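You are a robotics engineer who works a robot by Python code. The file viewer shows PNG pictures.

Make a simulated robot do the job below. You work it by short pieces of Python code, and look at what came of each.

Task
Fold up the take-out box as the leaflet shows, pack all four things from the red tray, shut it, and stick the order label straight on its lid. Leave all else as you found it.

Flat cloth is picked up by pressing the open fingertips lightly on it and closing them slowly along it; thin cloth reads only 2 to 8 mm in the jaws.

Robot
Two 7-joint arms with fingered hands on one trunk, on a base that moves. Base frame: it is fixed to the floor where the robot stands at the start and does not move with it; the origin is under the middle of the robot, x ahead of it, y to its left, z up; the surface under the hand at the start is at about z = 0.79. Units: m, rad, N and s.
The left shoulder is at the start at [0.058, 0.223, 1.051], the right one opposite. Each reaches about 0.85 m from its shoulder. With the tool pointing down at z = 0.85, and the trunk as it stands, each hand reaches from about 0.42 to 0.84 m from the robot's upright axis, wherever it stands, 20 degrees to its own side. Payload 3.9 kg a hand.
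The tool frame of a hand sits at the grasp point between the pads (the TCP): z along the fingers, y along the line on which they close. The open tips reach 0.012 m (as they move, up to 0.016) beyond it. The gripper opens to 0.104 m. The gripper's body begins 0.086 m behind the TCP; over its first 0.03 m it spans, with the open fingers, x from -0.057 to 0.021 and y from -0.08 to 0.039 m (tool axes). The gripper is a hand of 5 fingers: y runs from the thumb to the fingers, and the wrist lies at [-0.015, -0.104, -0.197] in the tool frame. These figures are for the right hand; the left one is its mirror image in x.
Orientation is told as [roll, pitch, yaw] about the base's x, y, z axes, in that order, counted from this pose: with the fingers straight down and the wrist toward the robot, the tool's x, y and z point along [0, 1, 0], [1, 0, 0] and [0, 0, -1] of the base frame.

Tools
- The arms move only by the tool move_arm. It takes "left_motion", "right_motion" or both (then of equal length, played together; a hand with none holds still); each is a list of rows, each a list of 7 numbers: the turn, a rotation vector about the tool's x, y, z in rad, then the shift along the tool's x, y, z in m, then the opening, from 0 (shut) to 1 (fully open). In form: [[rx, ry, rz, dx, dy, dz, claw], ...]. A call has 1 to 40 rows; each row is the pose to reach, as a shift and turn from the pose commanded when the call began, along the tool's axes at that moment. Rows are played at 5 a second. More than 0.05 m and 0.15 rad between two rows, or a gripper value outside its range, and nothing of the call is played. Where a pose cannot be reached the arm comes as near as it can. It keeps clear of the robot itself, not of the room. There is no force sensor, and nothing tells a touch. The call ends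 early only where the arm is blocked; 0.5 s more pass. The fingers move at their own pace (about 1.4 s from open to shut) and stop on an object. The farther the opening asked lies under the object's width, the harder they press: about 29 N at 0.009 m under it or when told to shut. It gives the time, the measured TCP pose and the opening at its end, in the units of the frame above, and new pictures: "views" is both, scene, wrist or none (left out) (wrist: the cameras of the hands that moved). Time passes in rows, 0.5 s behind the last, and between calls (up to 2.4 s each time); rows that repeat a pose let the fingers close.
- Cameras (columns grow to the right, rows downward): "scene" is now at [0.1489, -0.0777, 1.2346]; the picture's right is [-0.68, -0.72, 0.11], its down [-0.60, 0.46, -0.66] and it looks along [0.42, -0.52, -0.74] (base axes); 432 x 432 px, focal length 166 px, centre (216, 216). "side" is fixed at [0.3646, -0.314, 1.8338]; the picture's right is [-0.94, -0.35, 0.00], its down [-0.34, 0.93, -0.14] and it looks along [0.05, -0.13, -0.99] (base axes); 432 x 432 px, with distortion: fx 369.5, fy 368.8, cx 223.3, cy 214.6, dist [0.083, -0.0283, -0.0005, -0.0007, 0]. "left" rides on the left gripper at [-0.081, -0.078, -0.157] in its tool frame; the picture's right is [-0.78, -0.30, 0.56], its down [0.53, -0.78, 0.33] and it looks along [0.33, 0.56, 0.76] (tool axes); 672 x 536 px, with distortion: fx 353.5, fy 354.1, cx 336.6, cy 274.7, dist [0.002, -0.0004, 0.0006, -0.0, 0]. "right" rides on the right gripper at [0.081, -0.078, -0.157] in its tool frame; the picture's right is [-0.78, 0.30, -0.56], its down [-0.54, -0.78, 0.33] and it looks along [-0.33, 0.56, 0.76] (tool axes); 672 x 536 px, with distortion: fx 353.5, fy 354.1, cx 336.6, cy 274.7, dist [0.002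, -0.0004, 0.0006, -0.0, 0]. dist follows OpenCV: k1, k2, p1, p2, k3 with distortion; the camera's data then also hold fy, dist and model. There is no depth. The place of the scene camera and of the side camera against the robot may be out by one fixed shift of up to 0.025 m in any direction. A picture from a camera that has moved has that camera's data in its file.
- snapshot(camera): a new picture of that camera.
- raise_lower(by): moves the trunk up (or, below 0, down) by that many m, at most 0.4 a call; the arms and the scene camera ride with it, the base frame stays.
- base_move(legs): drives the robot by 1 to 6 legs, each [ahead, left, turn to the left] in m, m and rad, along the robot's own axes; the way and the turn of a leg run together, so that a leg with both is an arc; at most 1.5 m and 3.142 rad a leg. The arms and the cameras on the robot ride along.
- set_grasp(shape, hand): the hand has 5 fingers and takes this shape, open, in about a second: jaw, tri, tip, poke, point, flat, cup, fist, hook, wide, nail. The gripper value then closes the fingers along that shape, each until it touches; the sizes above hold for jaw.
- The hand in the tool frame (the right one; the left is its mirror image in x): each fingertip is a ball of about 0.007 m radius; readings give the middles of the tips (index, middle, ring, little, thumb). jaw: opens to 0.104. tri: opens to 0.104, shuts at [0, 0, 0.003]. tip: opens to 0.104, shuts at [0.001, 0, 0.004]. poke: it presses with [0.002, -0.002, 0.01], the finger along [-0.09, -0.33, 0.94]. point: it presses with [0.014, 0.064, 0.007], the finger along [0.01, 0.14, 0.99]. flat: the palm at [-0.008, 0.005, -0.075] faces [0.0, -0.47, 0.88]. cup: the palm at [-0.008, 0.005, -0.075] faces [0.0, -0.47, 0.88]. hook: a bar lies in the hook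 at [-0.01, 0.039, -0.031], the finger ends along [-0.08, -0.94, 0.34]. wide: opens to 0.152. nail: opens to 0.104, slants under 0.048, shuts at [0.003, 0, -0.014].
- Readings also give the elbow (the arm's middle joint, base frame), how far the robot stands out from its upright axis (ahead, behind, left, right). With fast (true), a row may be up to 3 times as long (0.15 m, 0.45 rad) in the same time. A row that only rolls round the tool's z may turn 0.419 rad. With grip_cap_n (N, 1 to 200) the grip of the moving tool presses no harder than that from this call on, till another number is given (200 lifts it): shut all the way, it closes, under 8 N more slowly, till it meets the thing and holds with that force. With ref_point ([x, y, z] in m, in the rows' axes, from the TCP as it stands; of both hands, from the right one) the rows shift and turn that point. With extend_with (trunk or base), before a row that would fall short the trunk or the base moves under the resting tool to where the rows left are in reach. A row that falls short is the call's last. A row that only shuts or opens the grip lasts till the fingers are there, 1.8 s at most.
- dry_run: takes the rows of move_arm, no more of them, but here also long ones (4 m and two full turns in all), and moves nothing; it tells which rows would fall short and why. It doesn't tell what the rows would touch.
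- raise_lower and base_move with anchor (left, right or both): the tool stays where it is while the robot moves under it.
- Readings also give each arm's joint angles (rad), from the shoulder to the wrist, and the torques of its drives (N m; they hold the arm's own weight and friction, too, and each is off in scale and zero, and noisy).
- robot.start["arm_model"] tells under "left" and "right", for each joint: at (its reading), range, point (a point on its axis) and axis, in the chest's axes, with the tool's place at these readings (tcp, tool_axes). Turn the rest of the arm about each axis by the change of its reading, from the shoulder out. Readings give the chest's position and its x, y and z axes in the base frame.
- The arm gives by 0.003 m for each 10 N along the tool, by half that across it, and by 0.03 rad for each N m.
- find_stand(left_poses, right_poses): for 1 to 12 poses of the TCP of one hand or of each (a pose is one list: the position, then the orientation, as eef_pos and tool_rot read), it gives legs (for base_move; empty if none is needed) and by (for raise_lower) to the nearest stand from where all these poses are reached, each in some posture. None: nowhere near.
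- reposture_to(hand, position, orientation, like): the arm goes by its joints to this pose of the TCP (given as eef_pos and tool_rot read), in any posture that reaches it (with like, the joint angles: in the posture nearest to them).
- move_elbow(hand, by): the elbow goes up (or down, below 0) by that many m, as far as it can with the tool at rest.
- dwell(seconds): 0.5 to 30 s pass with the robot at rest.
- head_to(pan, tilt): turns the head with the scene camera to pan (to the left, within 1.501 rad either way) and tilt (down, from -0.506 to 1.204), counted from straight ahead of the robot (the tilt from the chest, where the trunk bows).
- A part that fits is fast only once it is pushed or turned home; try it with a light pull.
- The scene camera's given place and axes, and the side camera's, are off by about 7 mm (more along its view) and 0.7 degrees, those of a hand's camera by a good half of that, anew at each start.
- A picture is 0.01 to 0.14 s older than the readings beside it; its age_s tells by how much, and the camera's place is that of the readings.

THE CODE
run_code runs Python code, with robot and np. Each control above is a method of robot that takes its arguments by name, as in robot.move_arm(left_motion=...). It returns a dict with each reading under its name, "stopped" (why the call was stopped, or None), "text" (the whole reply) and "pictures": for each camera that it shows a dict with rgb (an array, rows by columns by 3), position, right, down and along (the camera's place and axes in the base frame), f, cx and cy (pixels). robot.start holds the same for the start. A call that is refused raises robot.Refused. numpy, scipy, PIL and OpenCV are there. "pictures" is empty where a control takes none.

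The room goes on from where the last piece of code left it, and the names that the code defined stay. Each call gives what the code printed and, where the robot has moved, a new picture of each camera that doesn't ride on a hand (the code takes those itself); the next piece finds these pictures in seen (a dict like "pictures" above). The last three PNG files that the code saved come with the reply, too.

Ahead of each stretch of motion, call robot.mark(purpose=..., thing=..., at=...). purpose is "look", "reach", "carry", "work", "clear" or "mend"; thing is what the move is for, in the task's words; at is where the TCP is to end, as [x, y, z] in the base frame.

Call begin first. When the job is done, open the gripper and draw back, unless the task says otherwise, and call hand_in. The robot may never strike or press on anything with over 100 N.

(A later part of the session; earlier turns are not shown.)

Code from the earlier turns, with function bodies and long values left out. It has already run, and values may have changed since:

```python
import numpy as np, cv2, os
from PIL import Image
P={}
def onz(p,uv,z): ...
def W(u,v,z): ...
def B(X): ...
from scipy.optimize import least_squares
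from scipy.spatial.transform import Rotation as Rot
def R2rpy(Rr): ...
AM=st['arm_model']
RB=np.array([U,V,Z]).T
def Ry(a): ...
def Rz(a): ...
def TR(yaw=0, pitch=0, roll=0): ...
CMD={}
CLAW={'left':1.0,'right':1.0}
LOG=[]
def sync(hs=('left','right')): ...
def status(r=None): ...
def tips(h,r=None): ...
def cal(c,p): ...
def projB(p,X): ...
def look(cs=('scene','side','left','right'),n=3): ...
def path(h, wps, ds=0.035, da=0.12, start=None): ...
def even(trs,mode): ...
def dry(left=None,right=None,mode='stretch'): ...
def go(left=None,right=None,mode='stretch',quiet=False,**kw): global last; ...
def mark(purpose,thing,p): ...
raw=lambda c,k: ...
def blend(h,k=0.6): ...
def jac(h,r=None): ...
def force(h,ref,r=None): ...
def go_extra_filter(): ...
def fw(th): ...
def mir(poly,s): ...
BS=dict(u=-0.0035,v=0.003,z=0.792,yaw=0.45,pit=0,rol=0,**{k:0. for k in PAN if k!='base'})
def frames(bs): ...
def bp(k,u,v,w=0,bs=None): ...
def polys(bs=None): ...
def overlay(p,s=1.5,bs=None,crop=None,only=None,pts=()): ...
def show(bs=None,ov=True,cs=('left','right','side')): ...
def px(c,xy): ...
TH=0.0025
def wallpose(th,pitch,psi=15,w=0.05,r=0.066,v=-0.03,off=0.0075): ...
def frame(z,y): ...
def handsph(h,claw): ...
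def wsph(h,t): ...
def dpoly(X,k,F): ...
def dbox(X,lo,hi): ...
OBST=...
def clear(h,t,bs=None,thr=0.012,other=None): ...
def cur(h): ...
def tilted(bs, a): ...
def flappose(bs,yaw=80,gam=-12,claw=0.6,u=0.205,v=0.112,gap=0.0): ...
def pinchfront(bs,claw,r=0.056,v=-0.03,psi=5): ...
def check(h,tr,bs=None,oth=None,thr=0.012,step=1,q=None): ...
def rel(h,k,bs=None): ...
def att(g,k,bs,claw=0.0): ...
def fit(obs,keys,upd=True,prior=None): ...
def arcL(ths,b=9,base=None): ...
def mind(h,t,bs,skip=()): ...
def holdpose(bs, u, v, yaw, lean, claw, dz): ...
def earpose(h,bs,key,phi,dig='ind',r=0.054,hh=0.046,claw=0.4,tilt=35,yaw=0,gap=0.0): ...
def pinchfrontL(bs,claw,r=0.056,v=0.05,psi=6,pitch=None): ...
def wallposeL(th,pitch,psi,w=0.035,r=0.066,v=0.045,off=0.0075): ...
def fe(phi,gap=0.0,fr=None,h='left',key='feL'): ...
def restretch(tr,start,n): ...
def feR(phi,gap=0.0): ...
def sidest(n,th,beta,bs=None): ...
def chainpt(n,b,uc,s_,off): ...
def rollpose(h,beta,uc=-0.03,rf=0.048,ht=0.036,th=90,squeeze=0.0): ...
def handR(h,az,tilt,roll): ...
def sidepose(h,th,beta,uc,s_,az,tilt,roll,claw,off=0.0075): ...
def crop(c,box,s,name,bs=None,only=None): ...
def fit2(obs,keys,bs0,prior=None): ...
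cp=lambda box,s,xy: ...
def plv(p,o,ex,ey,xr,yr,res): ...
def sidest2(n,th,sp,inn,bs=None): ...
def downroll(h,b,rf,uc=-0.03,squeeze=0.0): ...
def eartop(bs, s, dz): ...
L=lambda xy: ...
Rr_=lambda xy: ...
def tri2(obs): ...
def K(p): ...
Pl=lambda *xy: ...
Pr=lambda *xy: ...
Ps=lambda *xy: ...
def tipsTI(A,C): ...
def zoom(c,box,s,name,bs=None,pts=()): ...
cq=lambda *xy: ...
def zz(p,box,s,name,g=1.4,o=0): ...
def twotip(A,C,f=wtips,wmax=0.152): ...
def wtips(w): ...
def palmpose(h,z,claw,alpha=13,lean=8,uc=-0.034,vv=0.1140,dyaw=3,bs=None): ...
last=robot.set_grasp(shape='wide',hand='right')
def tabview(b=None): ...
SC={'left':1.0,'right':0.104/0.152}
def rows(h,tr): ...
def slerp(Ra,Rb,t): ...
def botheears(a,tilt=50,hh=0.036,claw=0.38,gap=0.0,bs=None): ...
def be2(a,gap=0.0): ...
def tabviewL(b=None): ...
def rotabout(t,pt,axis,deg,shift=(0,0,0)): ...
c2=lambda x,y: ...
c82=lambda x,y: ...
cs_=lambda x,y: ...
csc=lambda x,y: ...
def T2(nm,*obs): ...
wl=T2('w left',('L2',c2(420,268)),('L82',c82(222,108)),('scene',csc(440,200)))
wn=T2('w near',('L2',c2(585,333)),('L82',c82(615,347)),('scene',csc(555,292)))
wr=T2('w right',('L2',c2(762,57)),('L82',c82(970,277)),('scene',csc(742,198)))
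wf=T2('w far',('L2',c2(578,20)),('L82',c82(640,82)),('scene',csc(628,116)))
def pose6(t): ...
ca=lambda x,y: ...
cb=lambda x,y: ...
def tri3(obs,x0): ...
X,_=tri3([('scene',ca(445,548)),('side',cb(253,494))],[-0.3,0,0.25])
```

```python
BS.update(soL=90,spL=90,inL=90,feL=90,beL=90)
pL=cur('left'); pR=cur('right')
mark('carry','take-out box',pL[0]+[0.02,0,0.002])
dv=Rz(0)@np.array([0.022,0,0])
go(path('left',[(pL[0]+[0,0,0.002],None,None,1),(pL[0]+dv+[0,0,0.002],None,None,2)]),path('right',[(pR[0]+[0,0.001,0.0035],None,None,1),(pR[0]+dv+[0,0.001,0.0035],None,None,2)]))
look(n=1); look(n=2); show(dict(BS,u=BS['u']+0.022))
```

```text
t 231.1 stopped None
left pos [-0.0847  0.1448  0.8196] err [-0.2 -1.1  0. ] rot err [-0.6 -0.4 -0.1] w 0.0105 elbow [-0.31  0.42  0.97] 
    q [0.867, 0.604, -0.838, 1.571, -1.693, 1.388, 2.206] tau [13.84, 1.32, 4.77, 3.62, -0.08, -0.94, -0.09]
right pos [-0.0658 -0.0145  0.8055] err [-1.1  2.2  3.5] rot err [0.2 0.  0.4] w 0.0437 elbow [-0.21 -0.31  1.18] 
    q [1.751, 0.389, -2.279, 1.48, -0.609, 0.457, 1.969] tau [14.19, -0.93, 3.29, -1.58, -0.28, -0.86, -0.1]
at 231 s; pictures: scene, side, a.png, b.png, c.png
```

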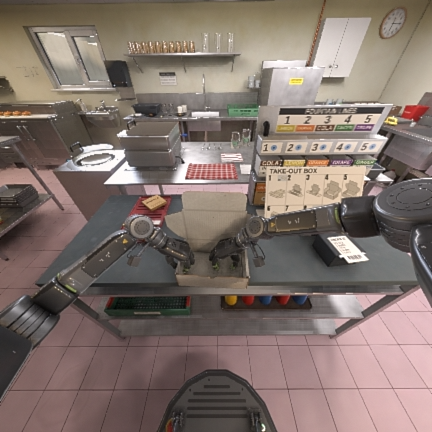

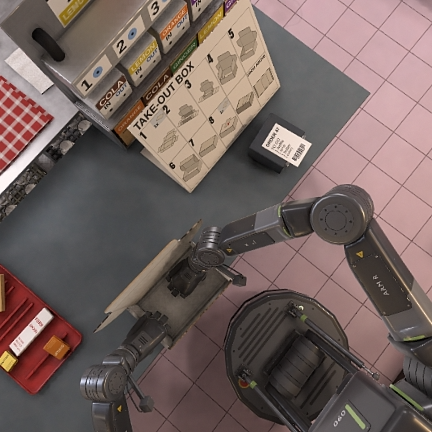

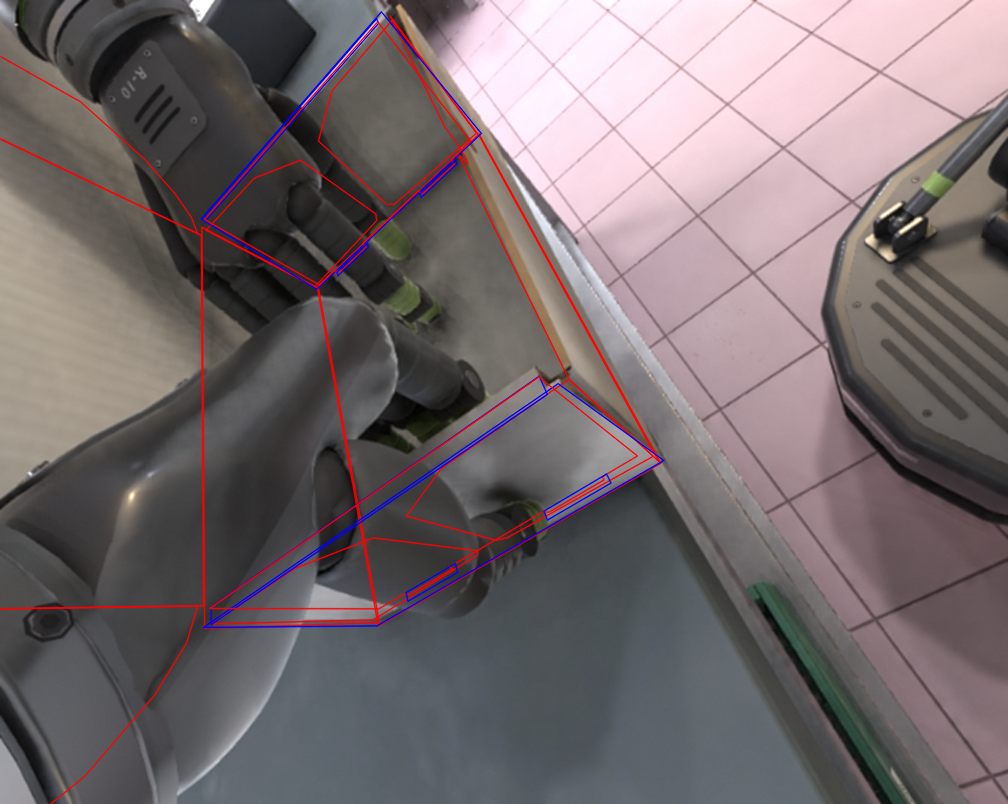

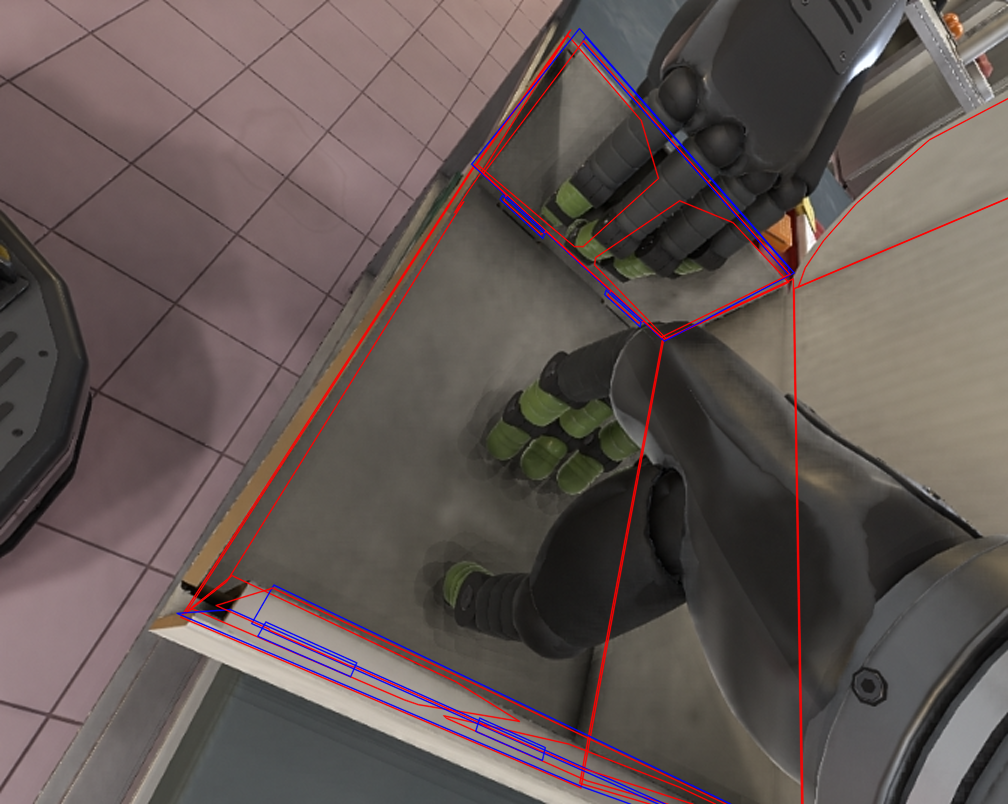

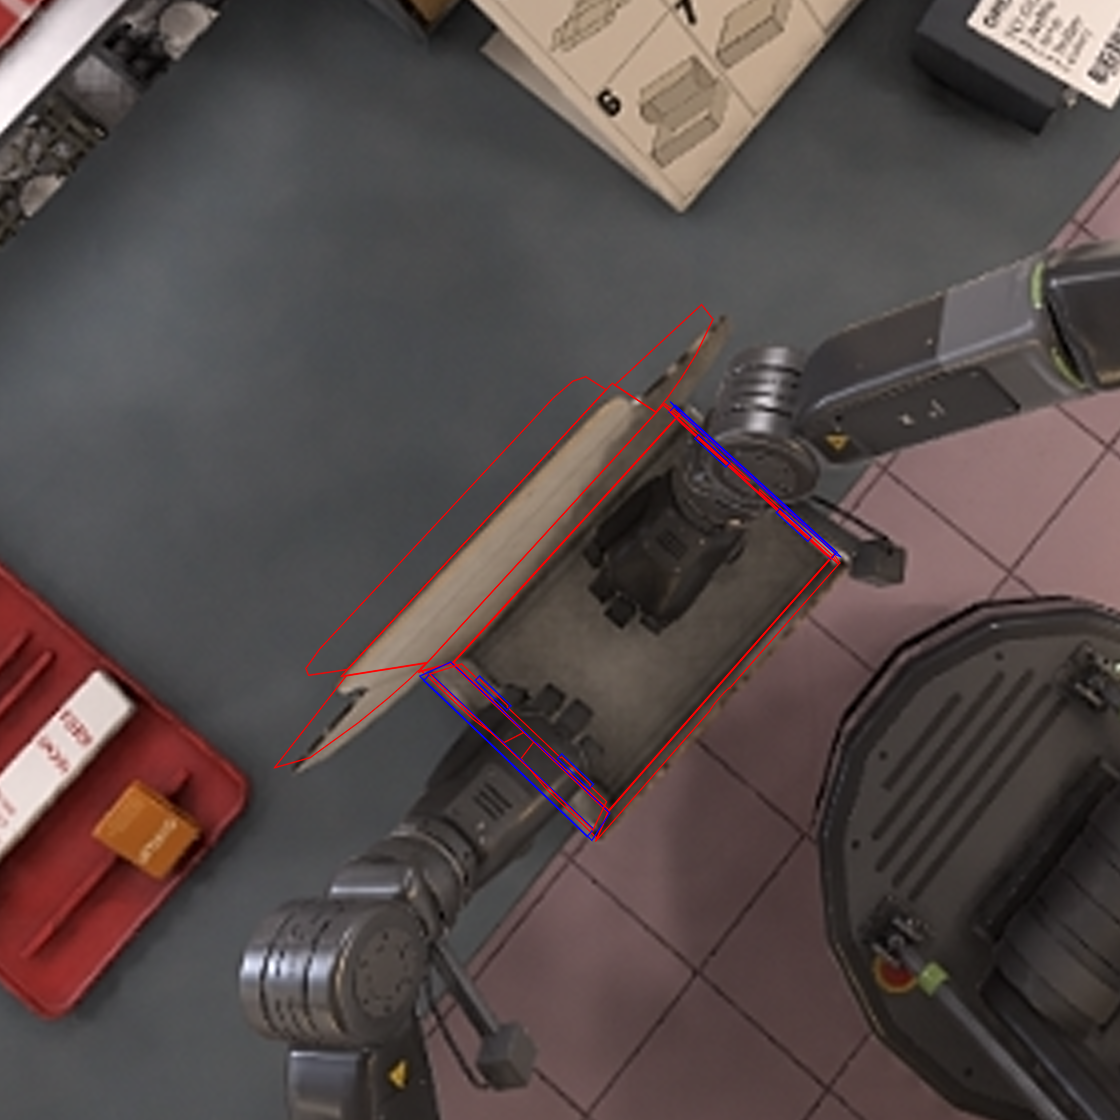

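```python
def basepose(r): 
    x,y,hd=r['robot x, y, heading']; return B(np.array([x,y,0.0])),np.degrees(hd)+19.5
def drive(legs,**kw):
    global last
    p0,h0=basepose(last); last=robot.base_move(legs=legs,**kw); p1,h1=basepose(last)
    if not kw.get('anchor'):
        Q=Rz(h1-h0)
        for h in CMD: CMD[h]=(p1+Q@(CMD[h][0]-p0),Q@CMD[h][1])
    print('base',np.round(p0,3),round(h0,1),'->',np.round(p1,3),round(h1,1),last['stopped']); status(); return p0,h0,p1,h1
BS.update(u=BS['u']+0.020,yaw=-3.2)
mark('carry','take-out box',[0.03,0.10,0.82])
p0,h0,p1,h1=drive([[0.081,0.155,-0.384]])
c_=p1+Rz(h1-h0)@(np.array([BS['u'],BS['v'],0])-p0); BS.update(u=c_[0],v=c_[1],yaw=BS['yaw']+h1-h0); print(BS)
look(n=1); look(n=3); show(BS)
```

```text
base [-0.548  0.022  0.   ] 0.3 -> [-0.44   0.153  0.   ] -22.3 None
t 233.4 stopped None
left pos [0.0365 0.0967 0.82  ] err [1.6 6.9 0.4] rot err [-0.7 -0.3  0.4] w 0.0105 elbow [-0.07  0.44  0.97] 
    q [0.867, 0.604, -0.84, 1.573, -1.695, 1.386, 2.206] tau [13.4, 2.56, 4.73, 3.45, -0.28, -0.38, -0.04]
right pos [-0.0027 -0.0585  0.8055] err [6.4 9.5 3.5] rot err [-0.  -0.1  0.8] w 0.0464 elbow [-0.25 -0.28  1.18] 
    q [1.754, 0.386, -2.283, 1.48, -0.611, 0.452, 1.974] tau [13.68, 0.93, 2.46, -0.87, -0.25, -0.07, -0.09]
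{'u': np.float64(0.008669396196555157), 'v': np.float64(-0.024542618953217715), 'z': 0.7925, 'yaw': np.float64(-25.774537128154435), 'pit': 0, 'rol': 0, 'front': 87, 'back': 86.85442407426707, 'lid': -1.9957871381794412, 'tuck': 0.0, 'beL': 90, 'feL': 90, 'soL': 90, 'spL': 90, 'inL': 90, 'flL': 0, 'beR': 90, 'feR': 90, 'soR': 88, 'spR': 90, 'inR': 90, 'flR': 0.0}
at 233 s; pictures: scene, side, a.png, b.png, c.png
```

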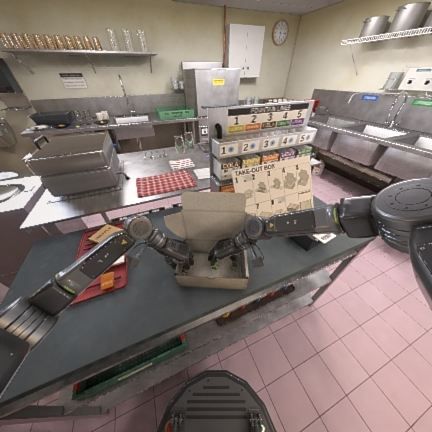

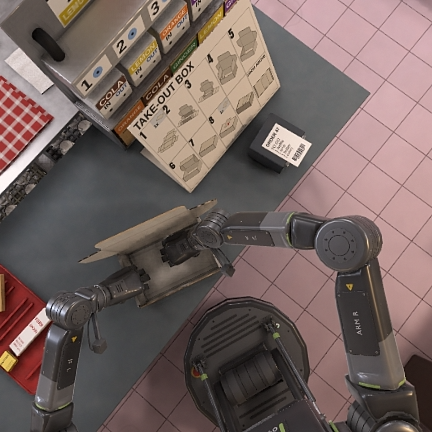

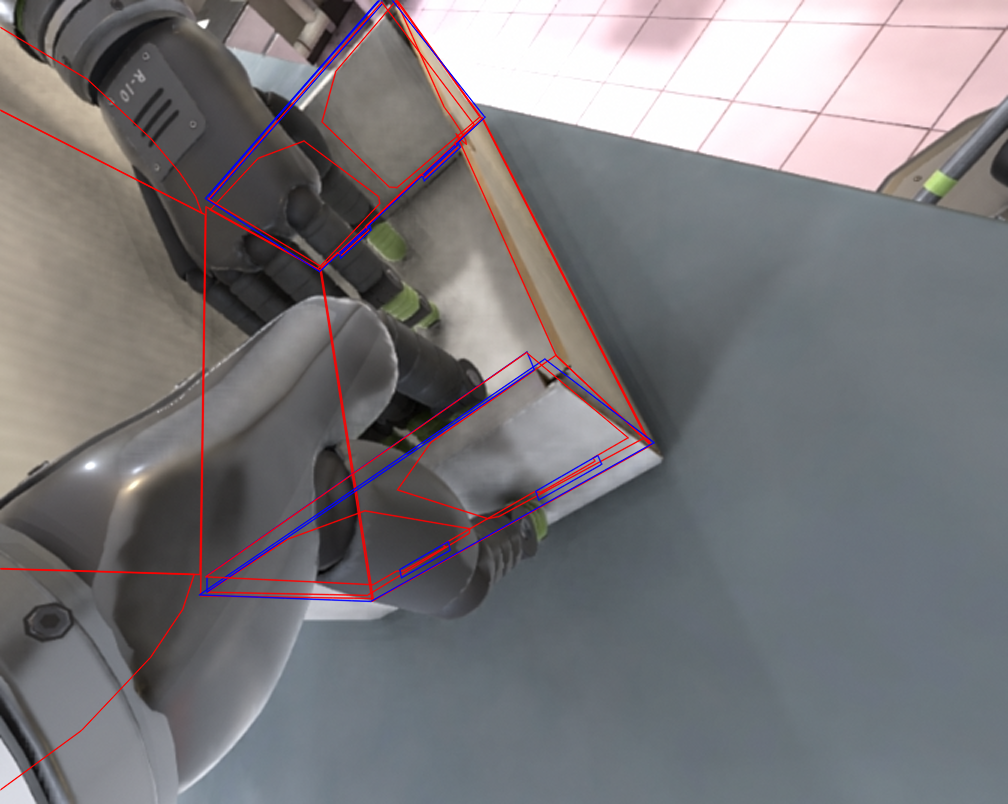

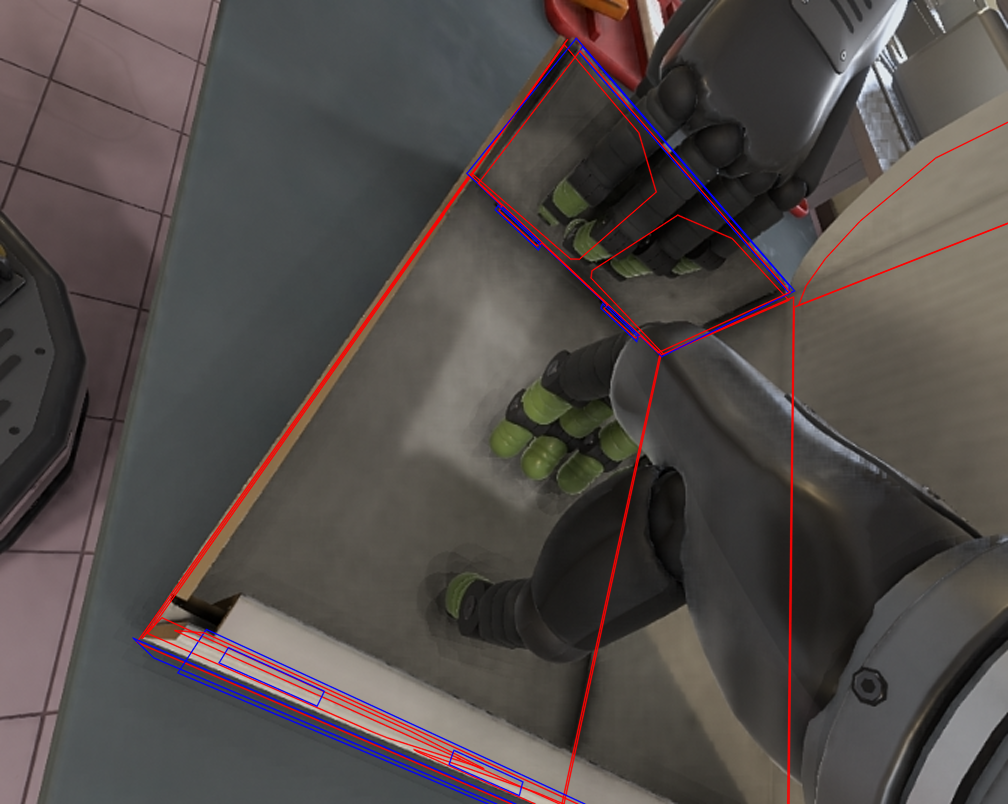

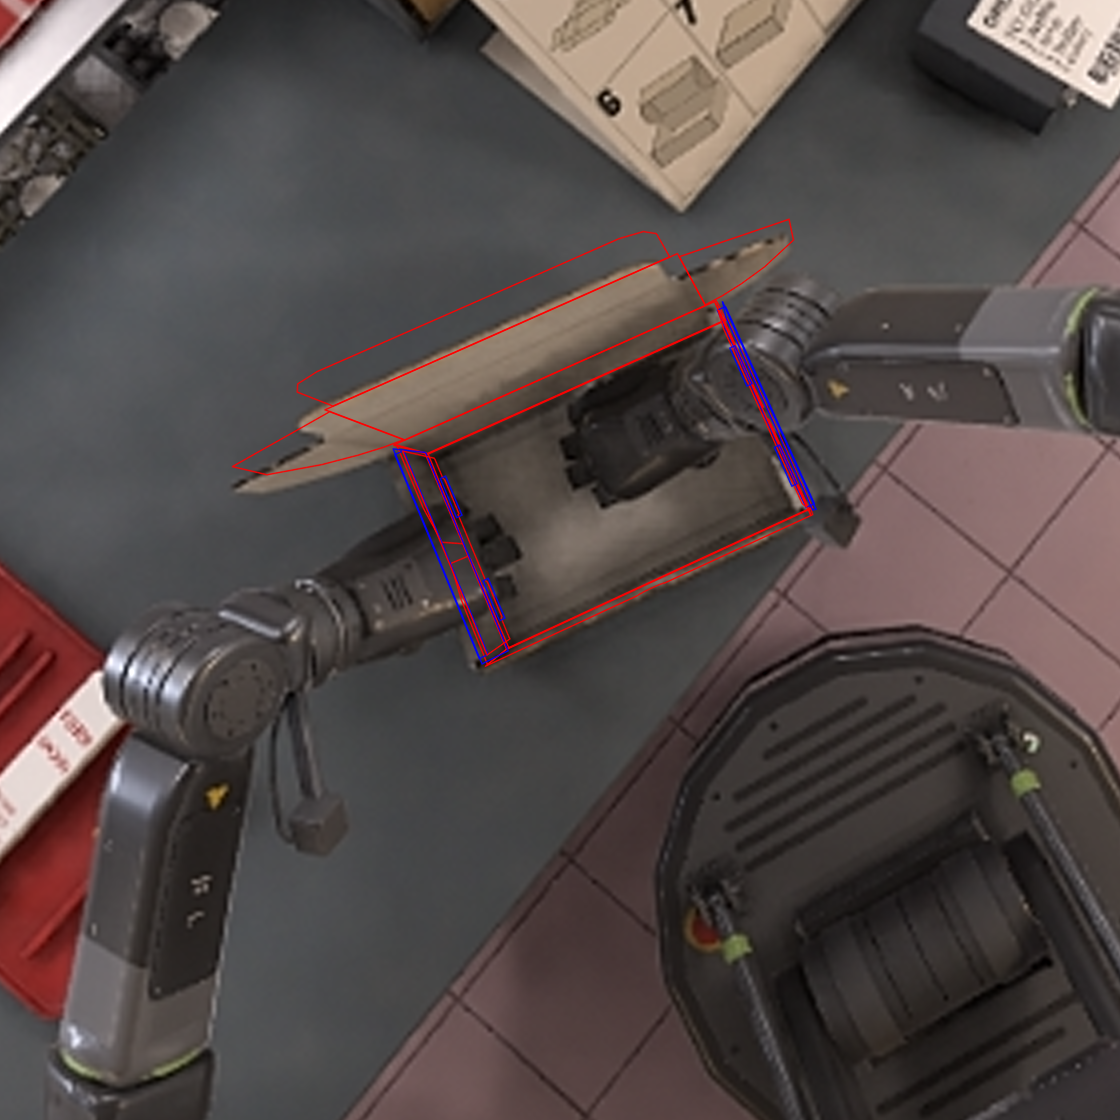

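```python
sync()
CMD['left']=(CMD['left'][0]-Rz(-22.6)@np.array([-0.0002,-0.0011,0.0]),Rot.from_rotvec(np.radians([0.7,0.2,0])).as_matrix()@CMD['left'][1])
CMD['right']=(CMD['right'][0]-Rz(-22.6)@np.array([-0.0011,0.0022,0.0035]),CMD['right'][1])
p,Rr,c=cur('left')
mark('clear','take-out box left inner wall',p)
go([(p,Rr,0.15),(p+[0,0,0.002],Rr,0.3),(p+[0,0,0.005],Rr,0.32)])
print(last['left_fingertips'])
look(n=1); look(n=3); BS.update(u=0.012,v=-0.016,yaw=-26.5); show(BS,cs=('left','right')); zz(P['right'],(305,100,445,240),7,'c.png',2.4,15)
```

```text
t 235.8 stopped None
left pos [0.0366 0.0964 0.8241] err [-0.5 -1.3 -0.9] rot err [-0.7 -0.2 -0. ] w 0.0333 elbow [-0.07  0.43  0.98] 
    q [0.873, 0.607, -0.836, 1.587, -1.691, 1.393, 2.22] tau [13.9, 2.59, 5.59, 4.41, 0.38, -0.57, -0.11]
right pos [-0.0027 -0.058   0.8056] err [-0.1  2.9  3.6] rot err [ 0.3 -0.1 -0.1] w 0.0471 elbow [-0.25 -0.28  1.18] 
    q [1.756, 0.386, -2.285, 1.485, -0.613, 0.449, 1.976] tau [17.48, 0.02, 5.04, -0.82, 0.26, -0.4, 0.02]
[[-0.0057, 0.0222, 0.0037], [0.0103, 0.0239, 0.0038], [0.0276, 0.0243, 0.0002], [0.0433, 0.0258, -0.0126], [0.0001, -0.0236, 0.0032]]
at 236 s; pictures: scene, side, a.png, b.png, c.png
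```

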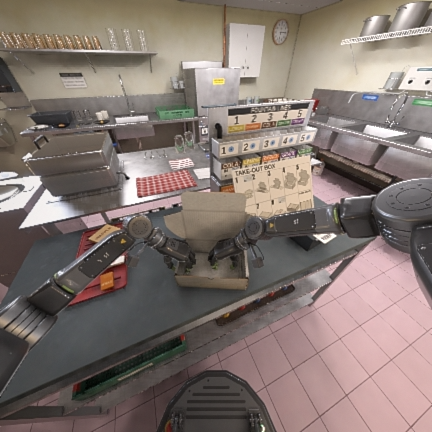

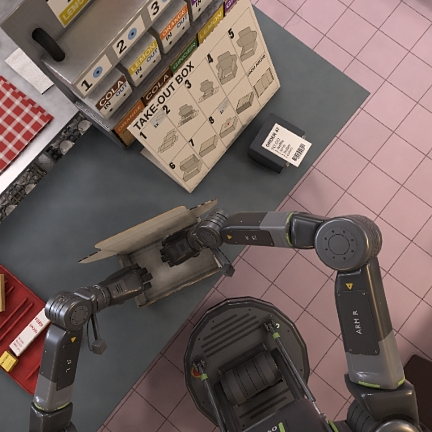

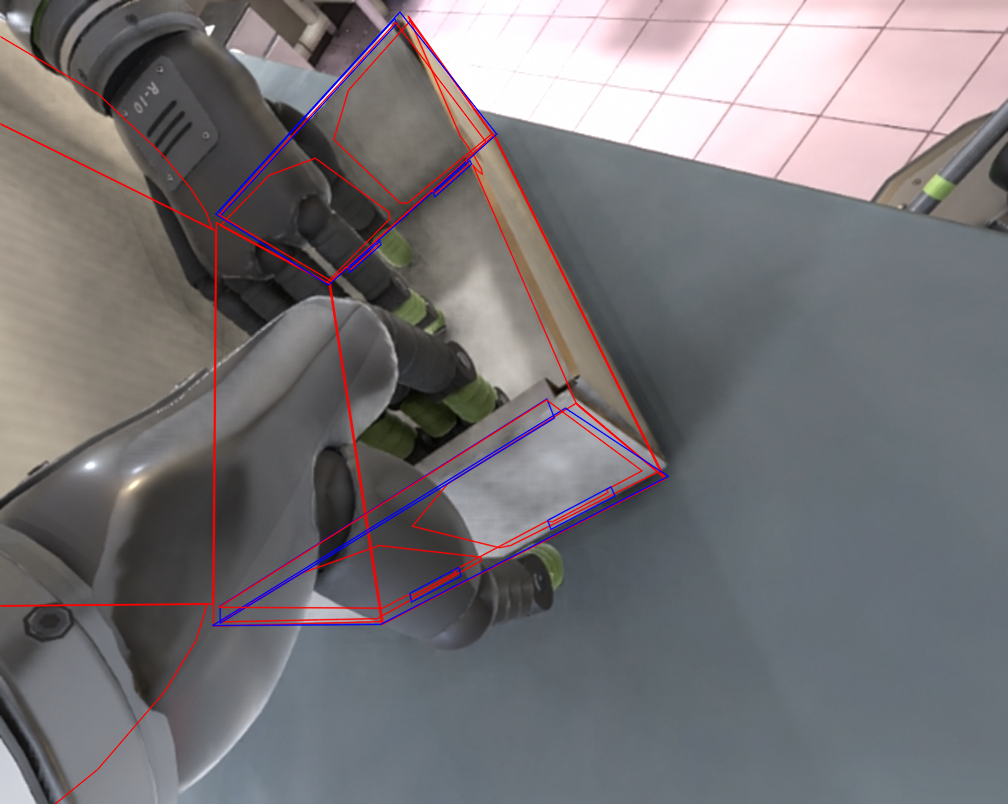

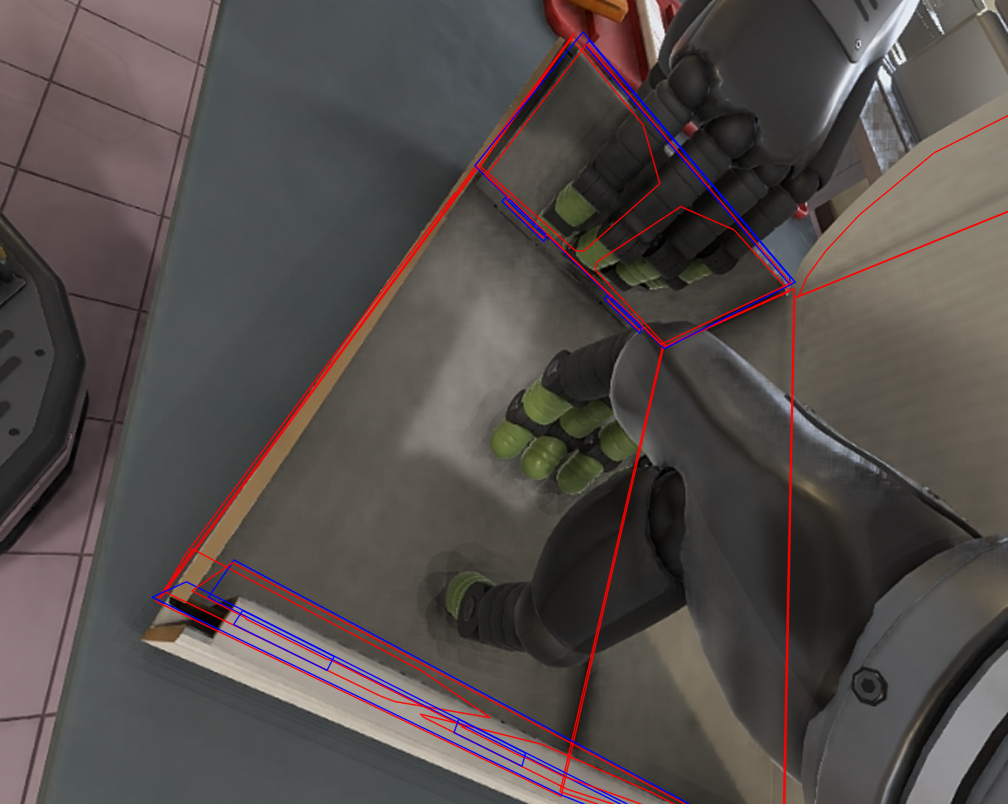

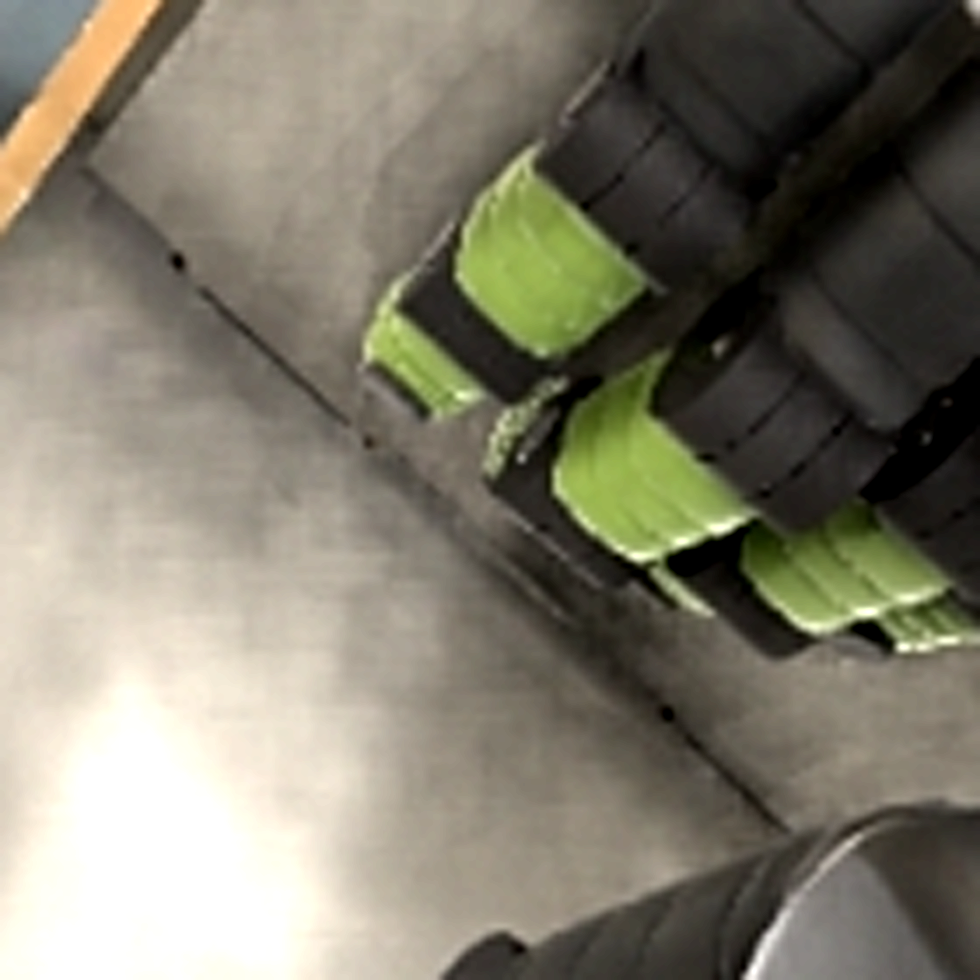

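```python
cz=lambda x,y:cp((305,100),7,(x,y))
obs=[('left','soL',(-0.0753,0.1165,-TH),Pl(667,466)),('left','soL',(-0.0753,0.1965,-TH),Pl(566,391)),('left','front',(-0.1515,0.1153,0),Pl(570,378)),
('right','soR',(-0.0753,-0.1965,-TH),Pr(144,640)),('right','front',(-0.1515,-0.1153,0),Pr(182,601)),('right','front',(-0.1515,0.1153,0),Pr(568,40)),
('right','base',(-0.053,0.1105,0),cz(178,262)),('right','base',(-0.025,0.1105,0),cz(370,442)),('right','base',(0.025,0.1105,0),cz(668,714))]
BS.update(fit2(obs,['u','v','yaw','front','soL','soR'],BS))
BS.update(tuck=12,lid=0)
def loc(u,v,z,bs=None):
    bs=bs or BS; return np.r_[(np.array([bs['u'],bs['v'],0])+Rz(bs['yaw'])@np.array([u,v,0]))[:2],z]
def locv(u,v,z=0,bs=None): return Rz((bs or BS)['yaw'])@np.array([u,v,z])
def toloc(X,bs=None):
    bs=bs or BS; return (np.array(X)-[bs['u'],bs['v'],0])@Rz(bs['yaw'])
print(OBST)
WC=np.array([0.333,0.363,0.810]); RW=TR(-42.6,0,10)
gW=(WC-RW@np.array([0.002,0,0.003]),RW,1.17)
p,Rr,c=cur('left'); pre=(gW[0]+[-0.012,-0.006,0.06],RW,1.0)
trL=path('left',[(p+locv(0,0.002,0.04),Rr,0.36,1),(p+locv(-0.005,0.012,0.078),slerp(Rr,RW,0.05),0.45,1),(p+locv(-0.012,0.08,0.09),slerp(Rr,RW,0.25),0.6),(np.array([0.17,0.29,0.91]),slerp(Rr,RW,0.65),0.85),pre])
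p,Rr,c=cur('right')
parkR=(loc(-0.035,-0.225,0.93),Rz(BS['yaw'])@TR(80,15),0.45)
trR=path('right',[(p+locv(0,0,0.04),Rr,0.45,1),(p+locv(-0.004,-0.004,0.08),Rr,0.45,1),(p+locv(-0.015,-0.04,0.11),slerp(Rr,parkR[1],0.25),0.45),parkR])
trs,n=even({'left':trL,'right':trR},'pad')
check('left',trs['left'],BS,trs['right'],0.012); check('right',trR,BS,None,0.012)
r=dry(trL+path('left',[(gW[0],RW,1.0)],start=trL[-1]),trR,'pad')
Image.fromarray(overlay(P['side'],5,BS,(60,170,260,330))).save('a.png')
```

```text
{'u': 0.0087, 'v': -0.0201, 'yaw': -25.8, 'front': 89.1, 'soL': 90.2, 'soR': 88.0} res [ 1.9 -1.2  1.5 -0.7 -1.9  5.   1.7  1.2 -3.   0.7  1.6 -1.   0.8 -1.3 -0.1 -2.1  0.6 -0.5]
{'table': ([-0.124, -0.78, 0.74], [0.5, 0.75, 0.7895]), 'tray': ([0.062, 0.278, 0.79], [0.48, 0.52, 0.83]), 'printer': ([-0.085, -0.53, 0.79], [0.07, -0.4, 0.868]), 'rack': ([0.33, -0.7, 0.79], [0.6, -0.18, 1.35])}
  0 [0.038 0.099 0.865]  spL:litT 10,ringT 10,indT 12,midT 12; inL:midT 6,ringT 6,indT 7,litT 9
  q end [ 1.02  0.83 -0.63  1.03 -2.03  1.07  2.66]
  q end [ 2.03  1.15 -2.28  1.84 -0.54  0.68  1.81]
17 rows: every row is in reach
left fingertips at the last pose, as now bent (base frame): [[0.932, -0.042, 0.806], [0.947, -0.035, 0.809], [0.96, -0.028, 0.816], [0.973, -0.024, 0.83], [0.915, 0.002, 0.808]]
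right fingertips at the last pose, as now bent (base frame): [[0.331, -0.38, 0.937], [0.341, -0.394, 0.937], [0.35, -0.407, 0.941], [0.358, -0.421, 0.953], [0.285, -0.419, 0.922]]
at 236 s; pictures: scene, side, a.png
```

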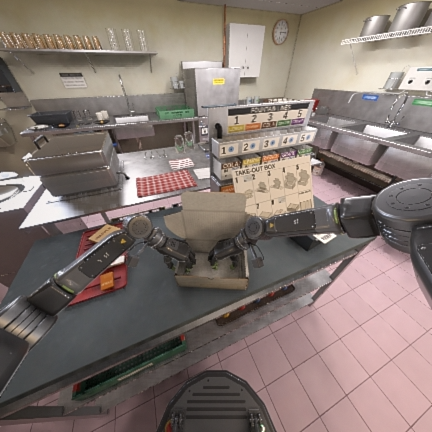

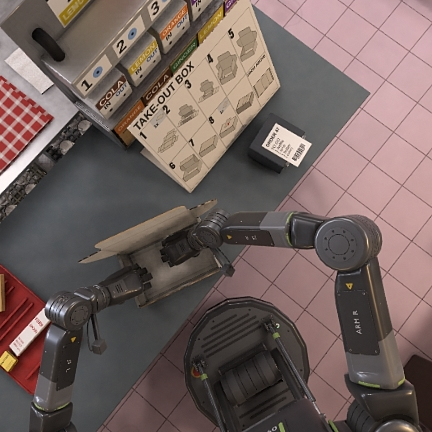

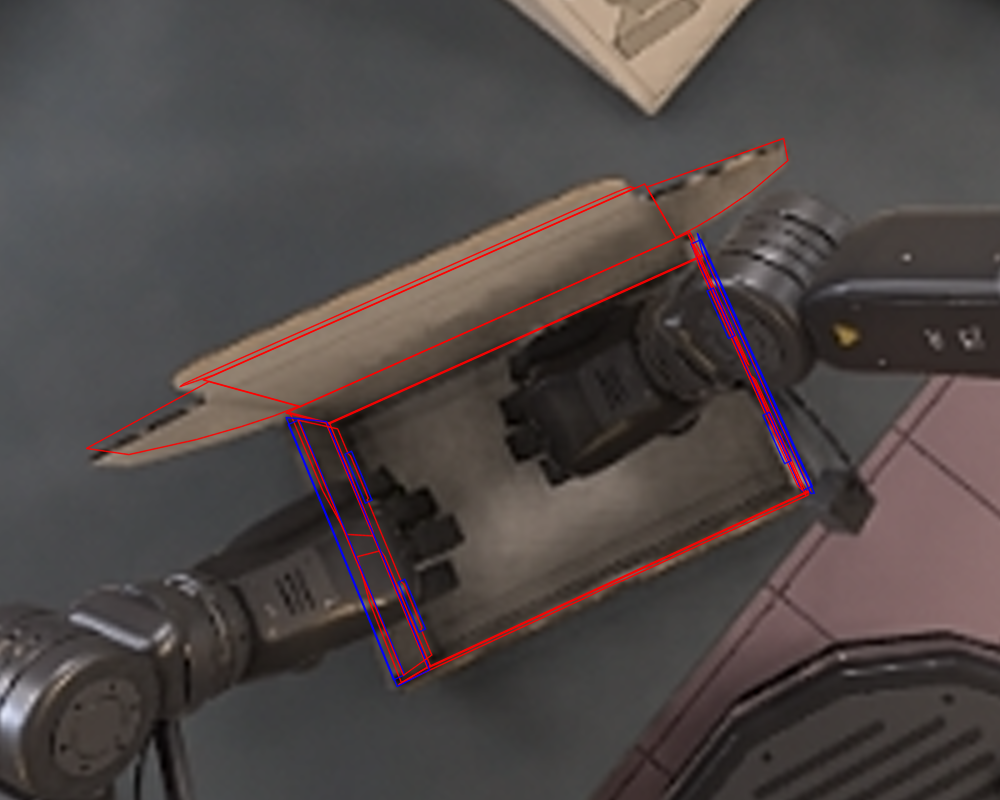

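```python
BS.update(lid=2.5,tuck=2)
mark('reach','waffle',gW[0])
go(trL,trR,'pad')
last=robot.set_grasp(shape='wide',hand='left'); SC['left']=0.104/0.152; CLAW['left']=1/SC['left']
look(n=1); look(n=3)
WP=np.array([wl,wn,wr,wf])
zoom('left',(150,100,560,480),2.5,'a.png',None,pts=list(WP)); show(BS,cs=('right',)); import os; os.replace('a.png','b.png'); zoom('left',(150,100,560,480),2.5,'a.png',None,pts=list(WP))
```

```text
t 239.3 stopped None
left pos [0.3169 0.3541 0.87  ] err [-2.4 -1.1 -2.6] rot err [-0.9 -0.  -0.1] w 0.098 elbow [-0.06  0.5   1.03] 
    q [0.995, 0.833, -0.609, 1.03, -2.019, 1.059, 2.649] tau [14.99, 6.62, 4.96, 4.73, -0.13, -1.01, -0.06]
right pos [-0.1218 -0.2051  0.9332] err [-1.2  2.3  3.2] rot err [0.1 0.  0. ] w 0.0471 elbow [-0.48 -0.39  1.19] 
    q [1.962, 1.175, -2.18, 1.85, -0.614, 0.702, 1.885] tau [12.08, -3.6, 5.86, -0.25, 0.59, -0.36, 0.05]
at 240 s; pictures: scene, side, b.png, a.png
```

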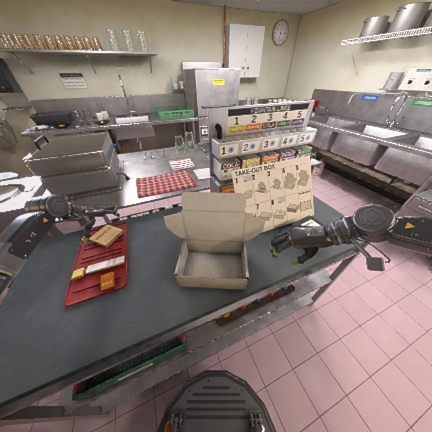

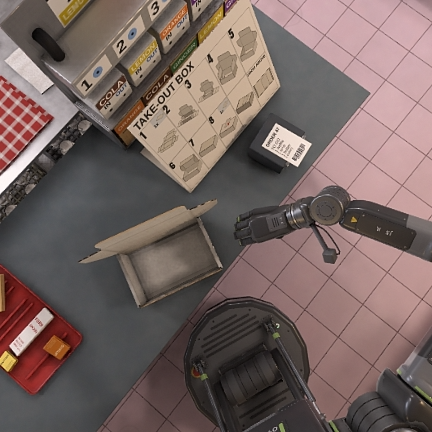

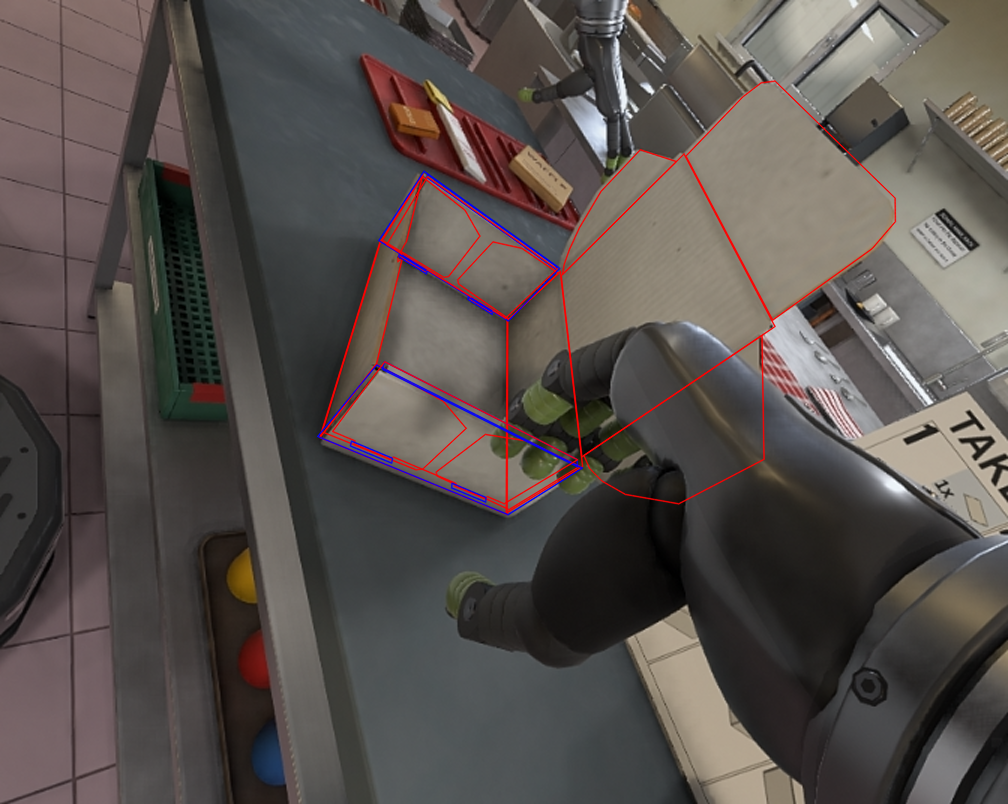

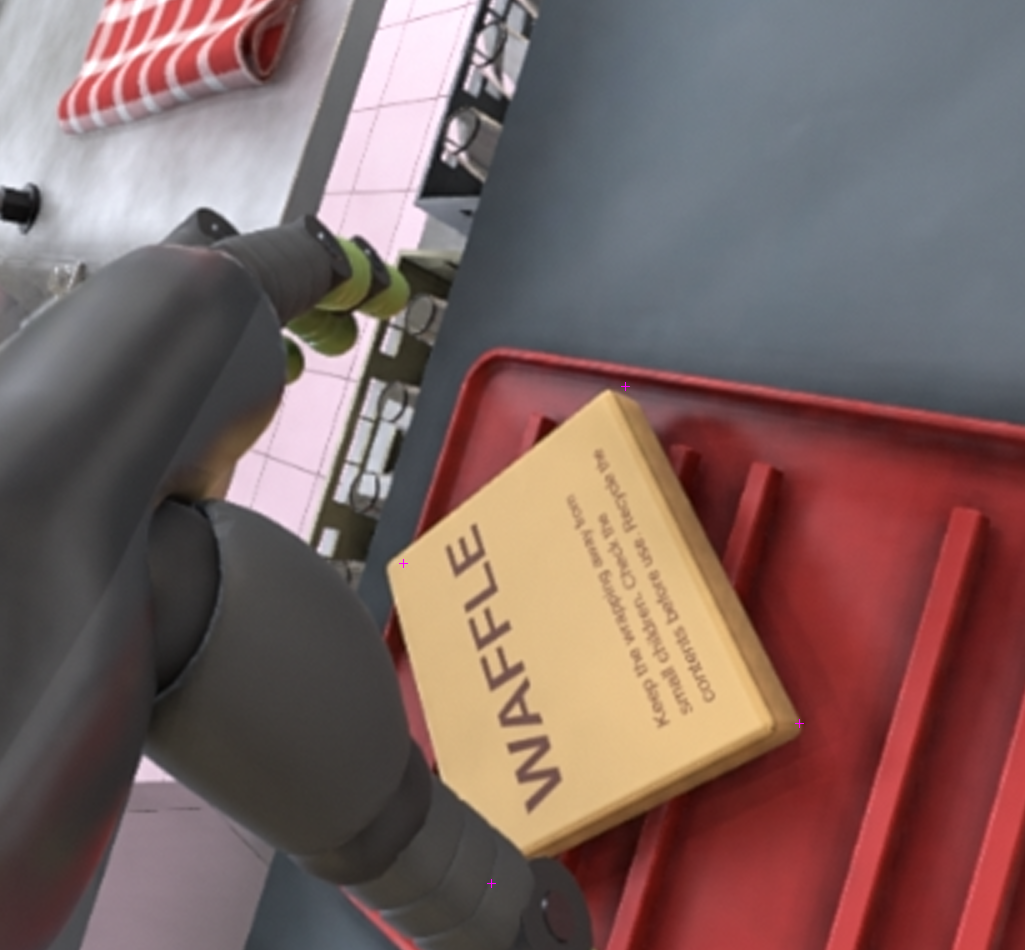

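```python
sync()
cq=lambda x,y:cp((150,100),2.5,(x,y))
Wn=np.array([B(onz(P['left'],cq(*xy),0.818))[0] for xy in ((777,730),(611,389),(387,566))]); print(np.round(Wn,4)); print(np.round(Wn-np.array([wn,wr,wf]),4))
WC=np.r_[((Wn[0]+Wn[2])/2)[:2],0.810]; e=Wn[1]-Wn[0]; yW=np.degrees(np.arctan2(e[1],e[0])); e2=Wn[2]-Wn[1]; print(WC,yW,np.degrees(np.arctan2(e2[1],e2[0]))-90,np.linalg.norm(e),np.linalg.norm(e2))
RW=TR(-42.6,0,10); gW=(WC-RW@np.array([0.002,0,0.003]),RW,1.15)
trG=path('left',[(gW[0]+[0,0,0.03],RW,1.2,2),(gW[0]+[0,0,0.008],RW,1.13,1),(gW[0],RW,1.1,1)])
# place in the box
Rp=Rz(BS['yaw'])@TR(-90,0,10); wc=loc(0.012,-0.012,0.7925+0.008+0.002); pW=(wc-Rp@np.array([0.002,0,0.003]),Rp,0.9)
trC=path('left',[(gW[0]+[-0.005,-0.003,0.03],RW,0.8,1),(np.array([0.27,0.33,0.89]),slerp(RW,Rp,0.15),0.8),(loc(-0.02,0.17,0.915),slerp(RW,Rp,0.7),0.8),(pW[0]+locv(-0.018,0.03,0.11),Rp,0.8),(pW[0]+locv(-0.008,0,0.07),Rp,0.8),(pW[0]+[0,0,0.015],Rp,0.8),pW],start=trG[-1])
check('left',[(t[0],t[1],0.95) for t in trC],BS,cur('right'),0.02)
r=dry(trG+trC)
```

```text
[[0.27   0.3636 0.818 ]
 [0.3406 0.297  0.818 ]
 [0.4076 0.3679 0.818 ]]
[[ 0.0039  0.0032  0.0005]
 [ 0.0037  0.0017  0.0007]
 [ 0.0077  0.0031 -0.0005]]
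[0.33881762 0.36574386 0.81      ] -43.35723651804134 -43.40350928287682 0.09702185245144099 0.09750689044318583
  0 [0.332 0.361 0.843]  tray:indT 1,thT 3,midT 4,ringT 10
  1 [0.311 0.351 0.858]  tray:indT 17,thT 18,midT 19
  10 [0.09  0.165 0.912]  flL:litT 16,lit2 17
  20 [ 0.012 -0.035  0.82 ]  base:indT 16,thT 18,midT 19; back:litT 20; table:indT 19
  21 [ 0.012 -0.035  0.805]  base:indT 1,thT 3,midT 4,ringT 10; back:litT 19; table:indT 4,thT 6,midT 7,ringT 13
  q end [ 0.92  0.34 -0.98  1.47 -1.92  1.19  2.28]
26 rows: every row is in reach
left fingertips at the last pose, as now bent (base frame): [[0.434, -0.338, 0.815], [0.444, -0.351, 0.819], [0.456, -0.362, 0.825], [0.471, -0.365, 0.844], [0.553, -0.227, 0.819]]
at 240 s; pictures: scene, side
```

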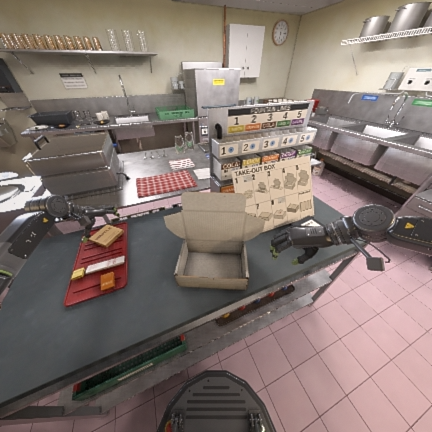

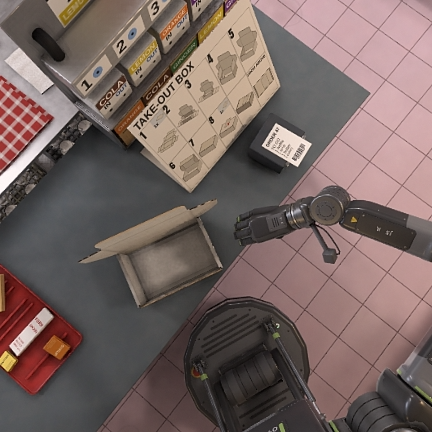

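```python
WC=np.array([0.3375,0.3652,0.8105]); RW=TR(-43.2,0,10); gW=(WC-RW@np.array([0.002,0,0.003]),RW,1.1)
trG=path('left',[(gW[0]+[0,0,0.03],RW,1.25,2),(gW[0]+[0,0,0.008],RW,1.15,1),(gW[0],RW,1.1,1),(gW[0],RW,0.72,1)])
mark('reach','waffle',gW[0])
go(trG,grip_cap_n=14)
print(np.round(tips('left'),4)); print(last['left_fingertips'])
look(('left',),n=1); look(('left','right'),n=2); show(None,ov=False,cs=('left',)); zoom('right',(300,30,450,170),6,'b.png')
```

```text
t 242.8 stopped None
left pos [0.3366 0.3648 0.814 ] err [0.8 1.4 0.9] rot err [0.2 0.4 0.1] w 0.0948 elbow [-0.05  0.46  1.02] 
    q [1.023, 0.726, -0.618, 0.75, -1.991, 0.953, 2.445] tau [15.95, 5.17, 3.26, 4.73, -0.09, -0.7, -0.07]
right pos [-0.1218 -0.2051  0.9331] err [-0.2 -0.2  0. ] rot err [0. 0. 0.] w 0.0471 elbow [-0.48 -0.39  1.19] 
    q [1.962, 1.173, -2.18, 1.85, -0.613, 0.702, 1.885] tau [11.36, -4.86, 6.24, -0.5, 0.64, -0.33, 0.03]
[[0.373  0.3234 0.8083]
 [0.3842 0.3358 0.8112]
 [0.394  0.3477 0.8184]
 [0.3998 0.3609 0.8353]
 [0.2944 0.4041 0.8122]]
[[-0.0062, 0.0549, 0.0043], [0.0107, 0.0546, 0.0043], [0.0271, 0.0535, -0.0001], [0.0434, 0.0487, -0.0144], [-0.0005, -0.0577, 0.0021]]
at 243 s; pictures: scene, side, a.png, b.png
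```

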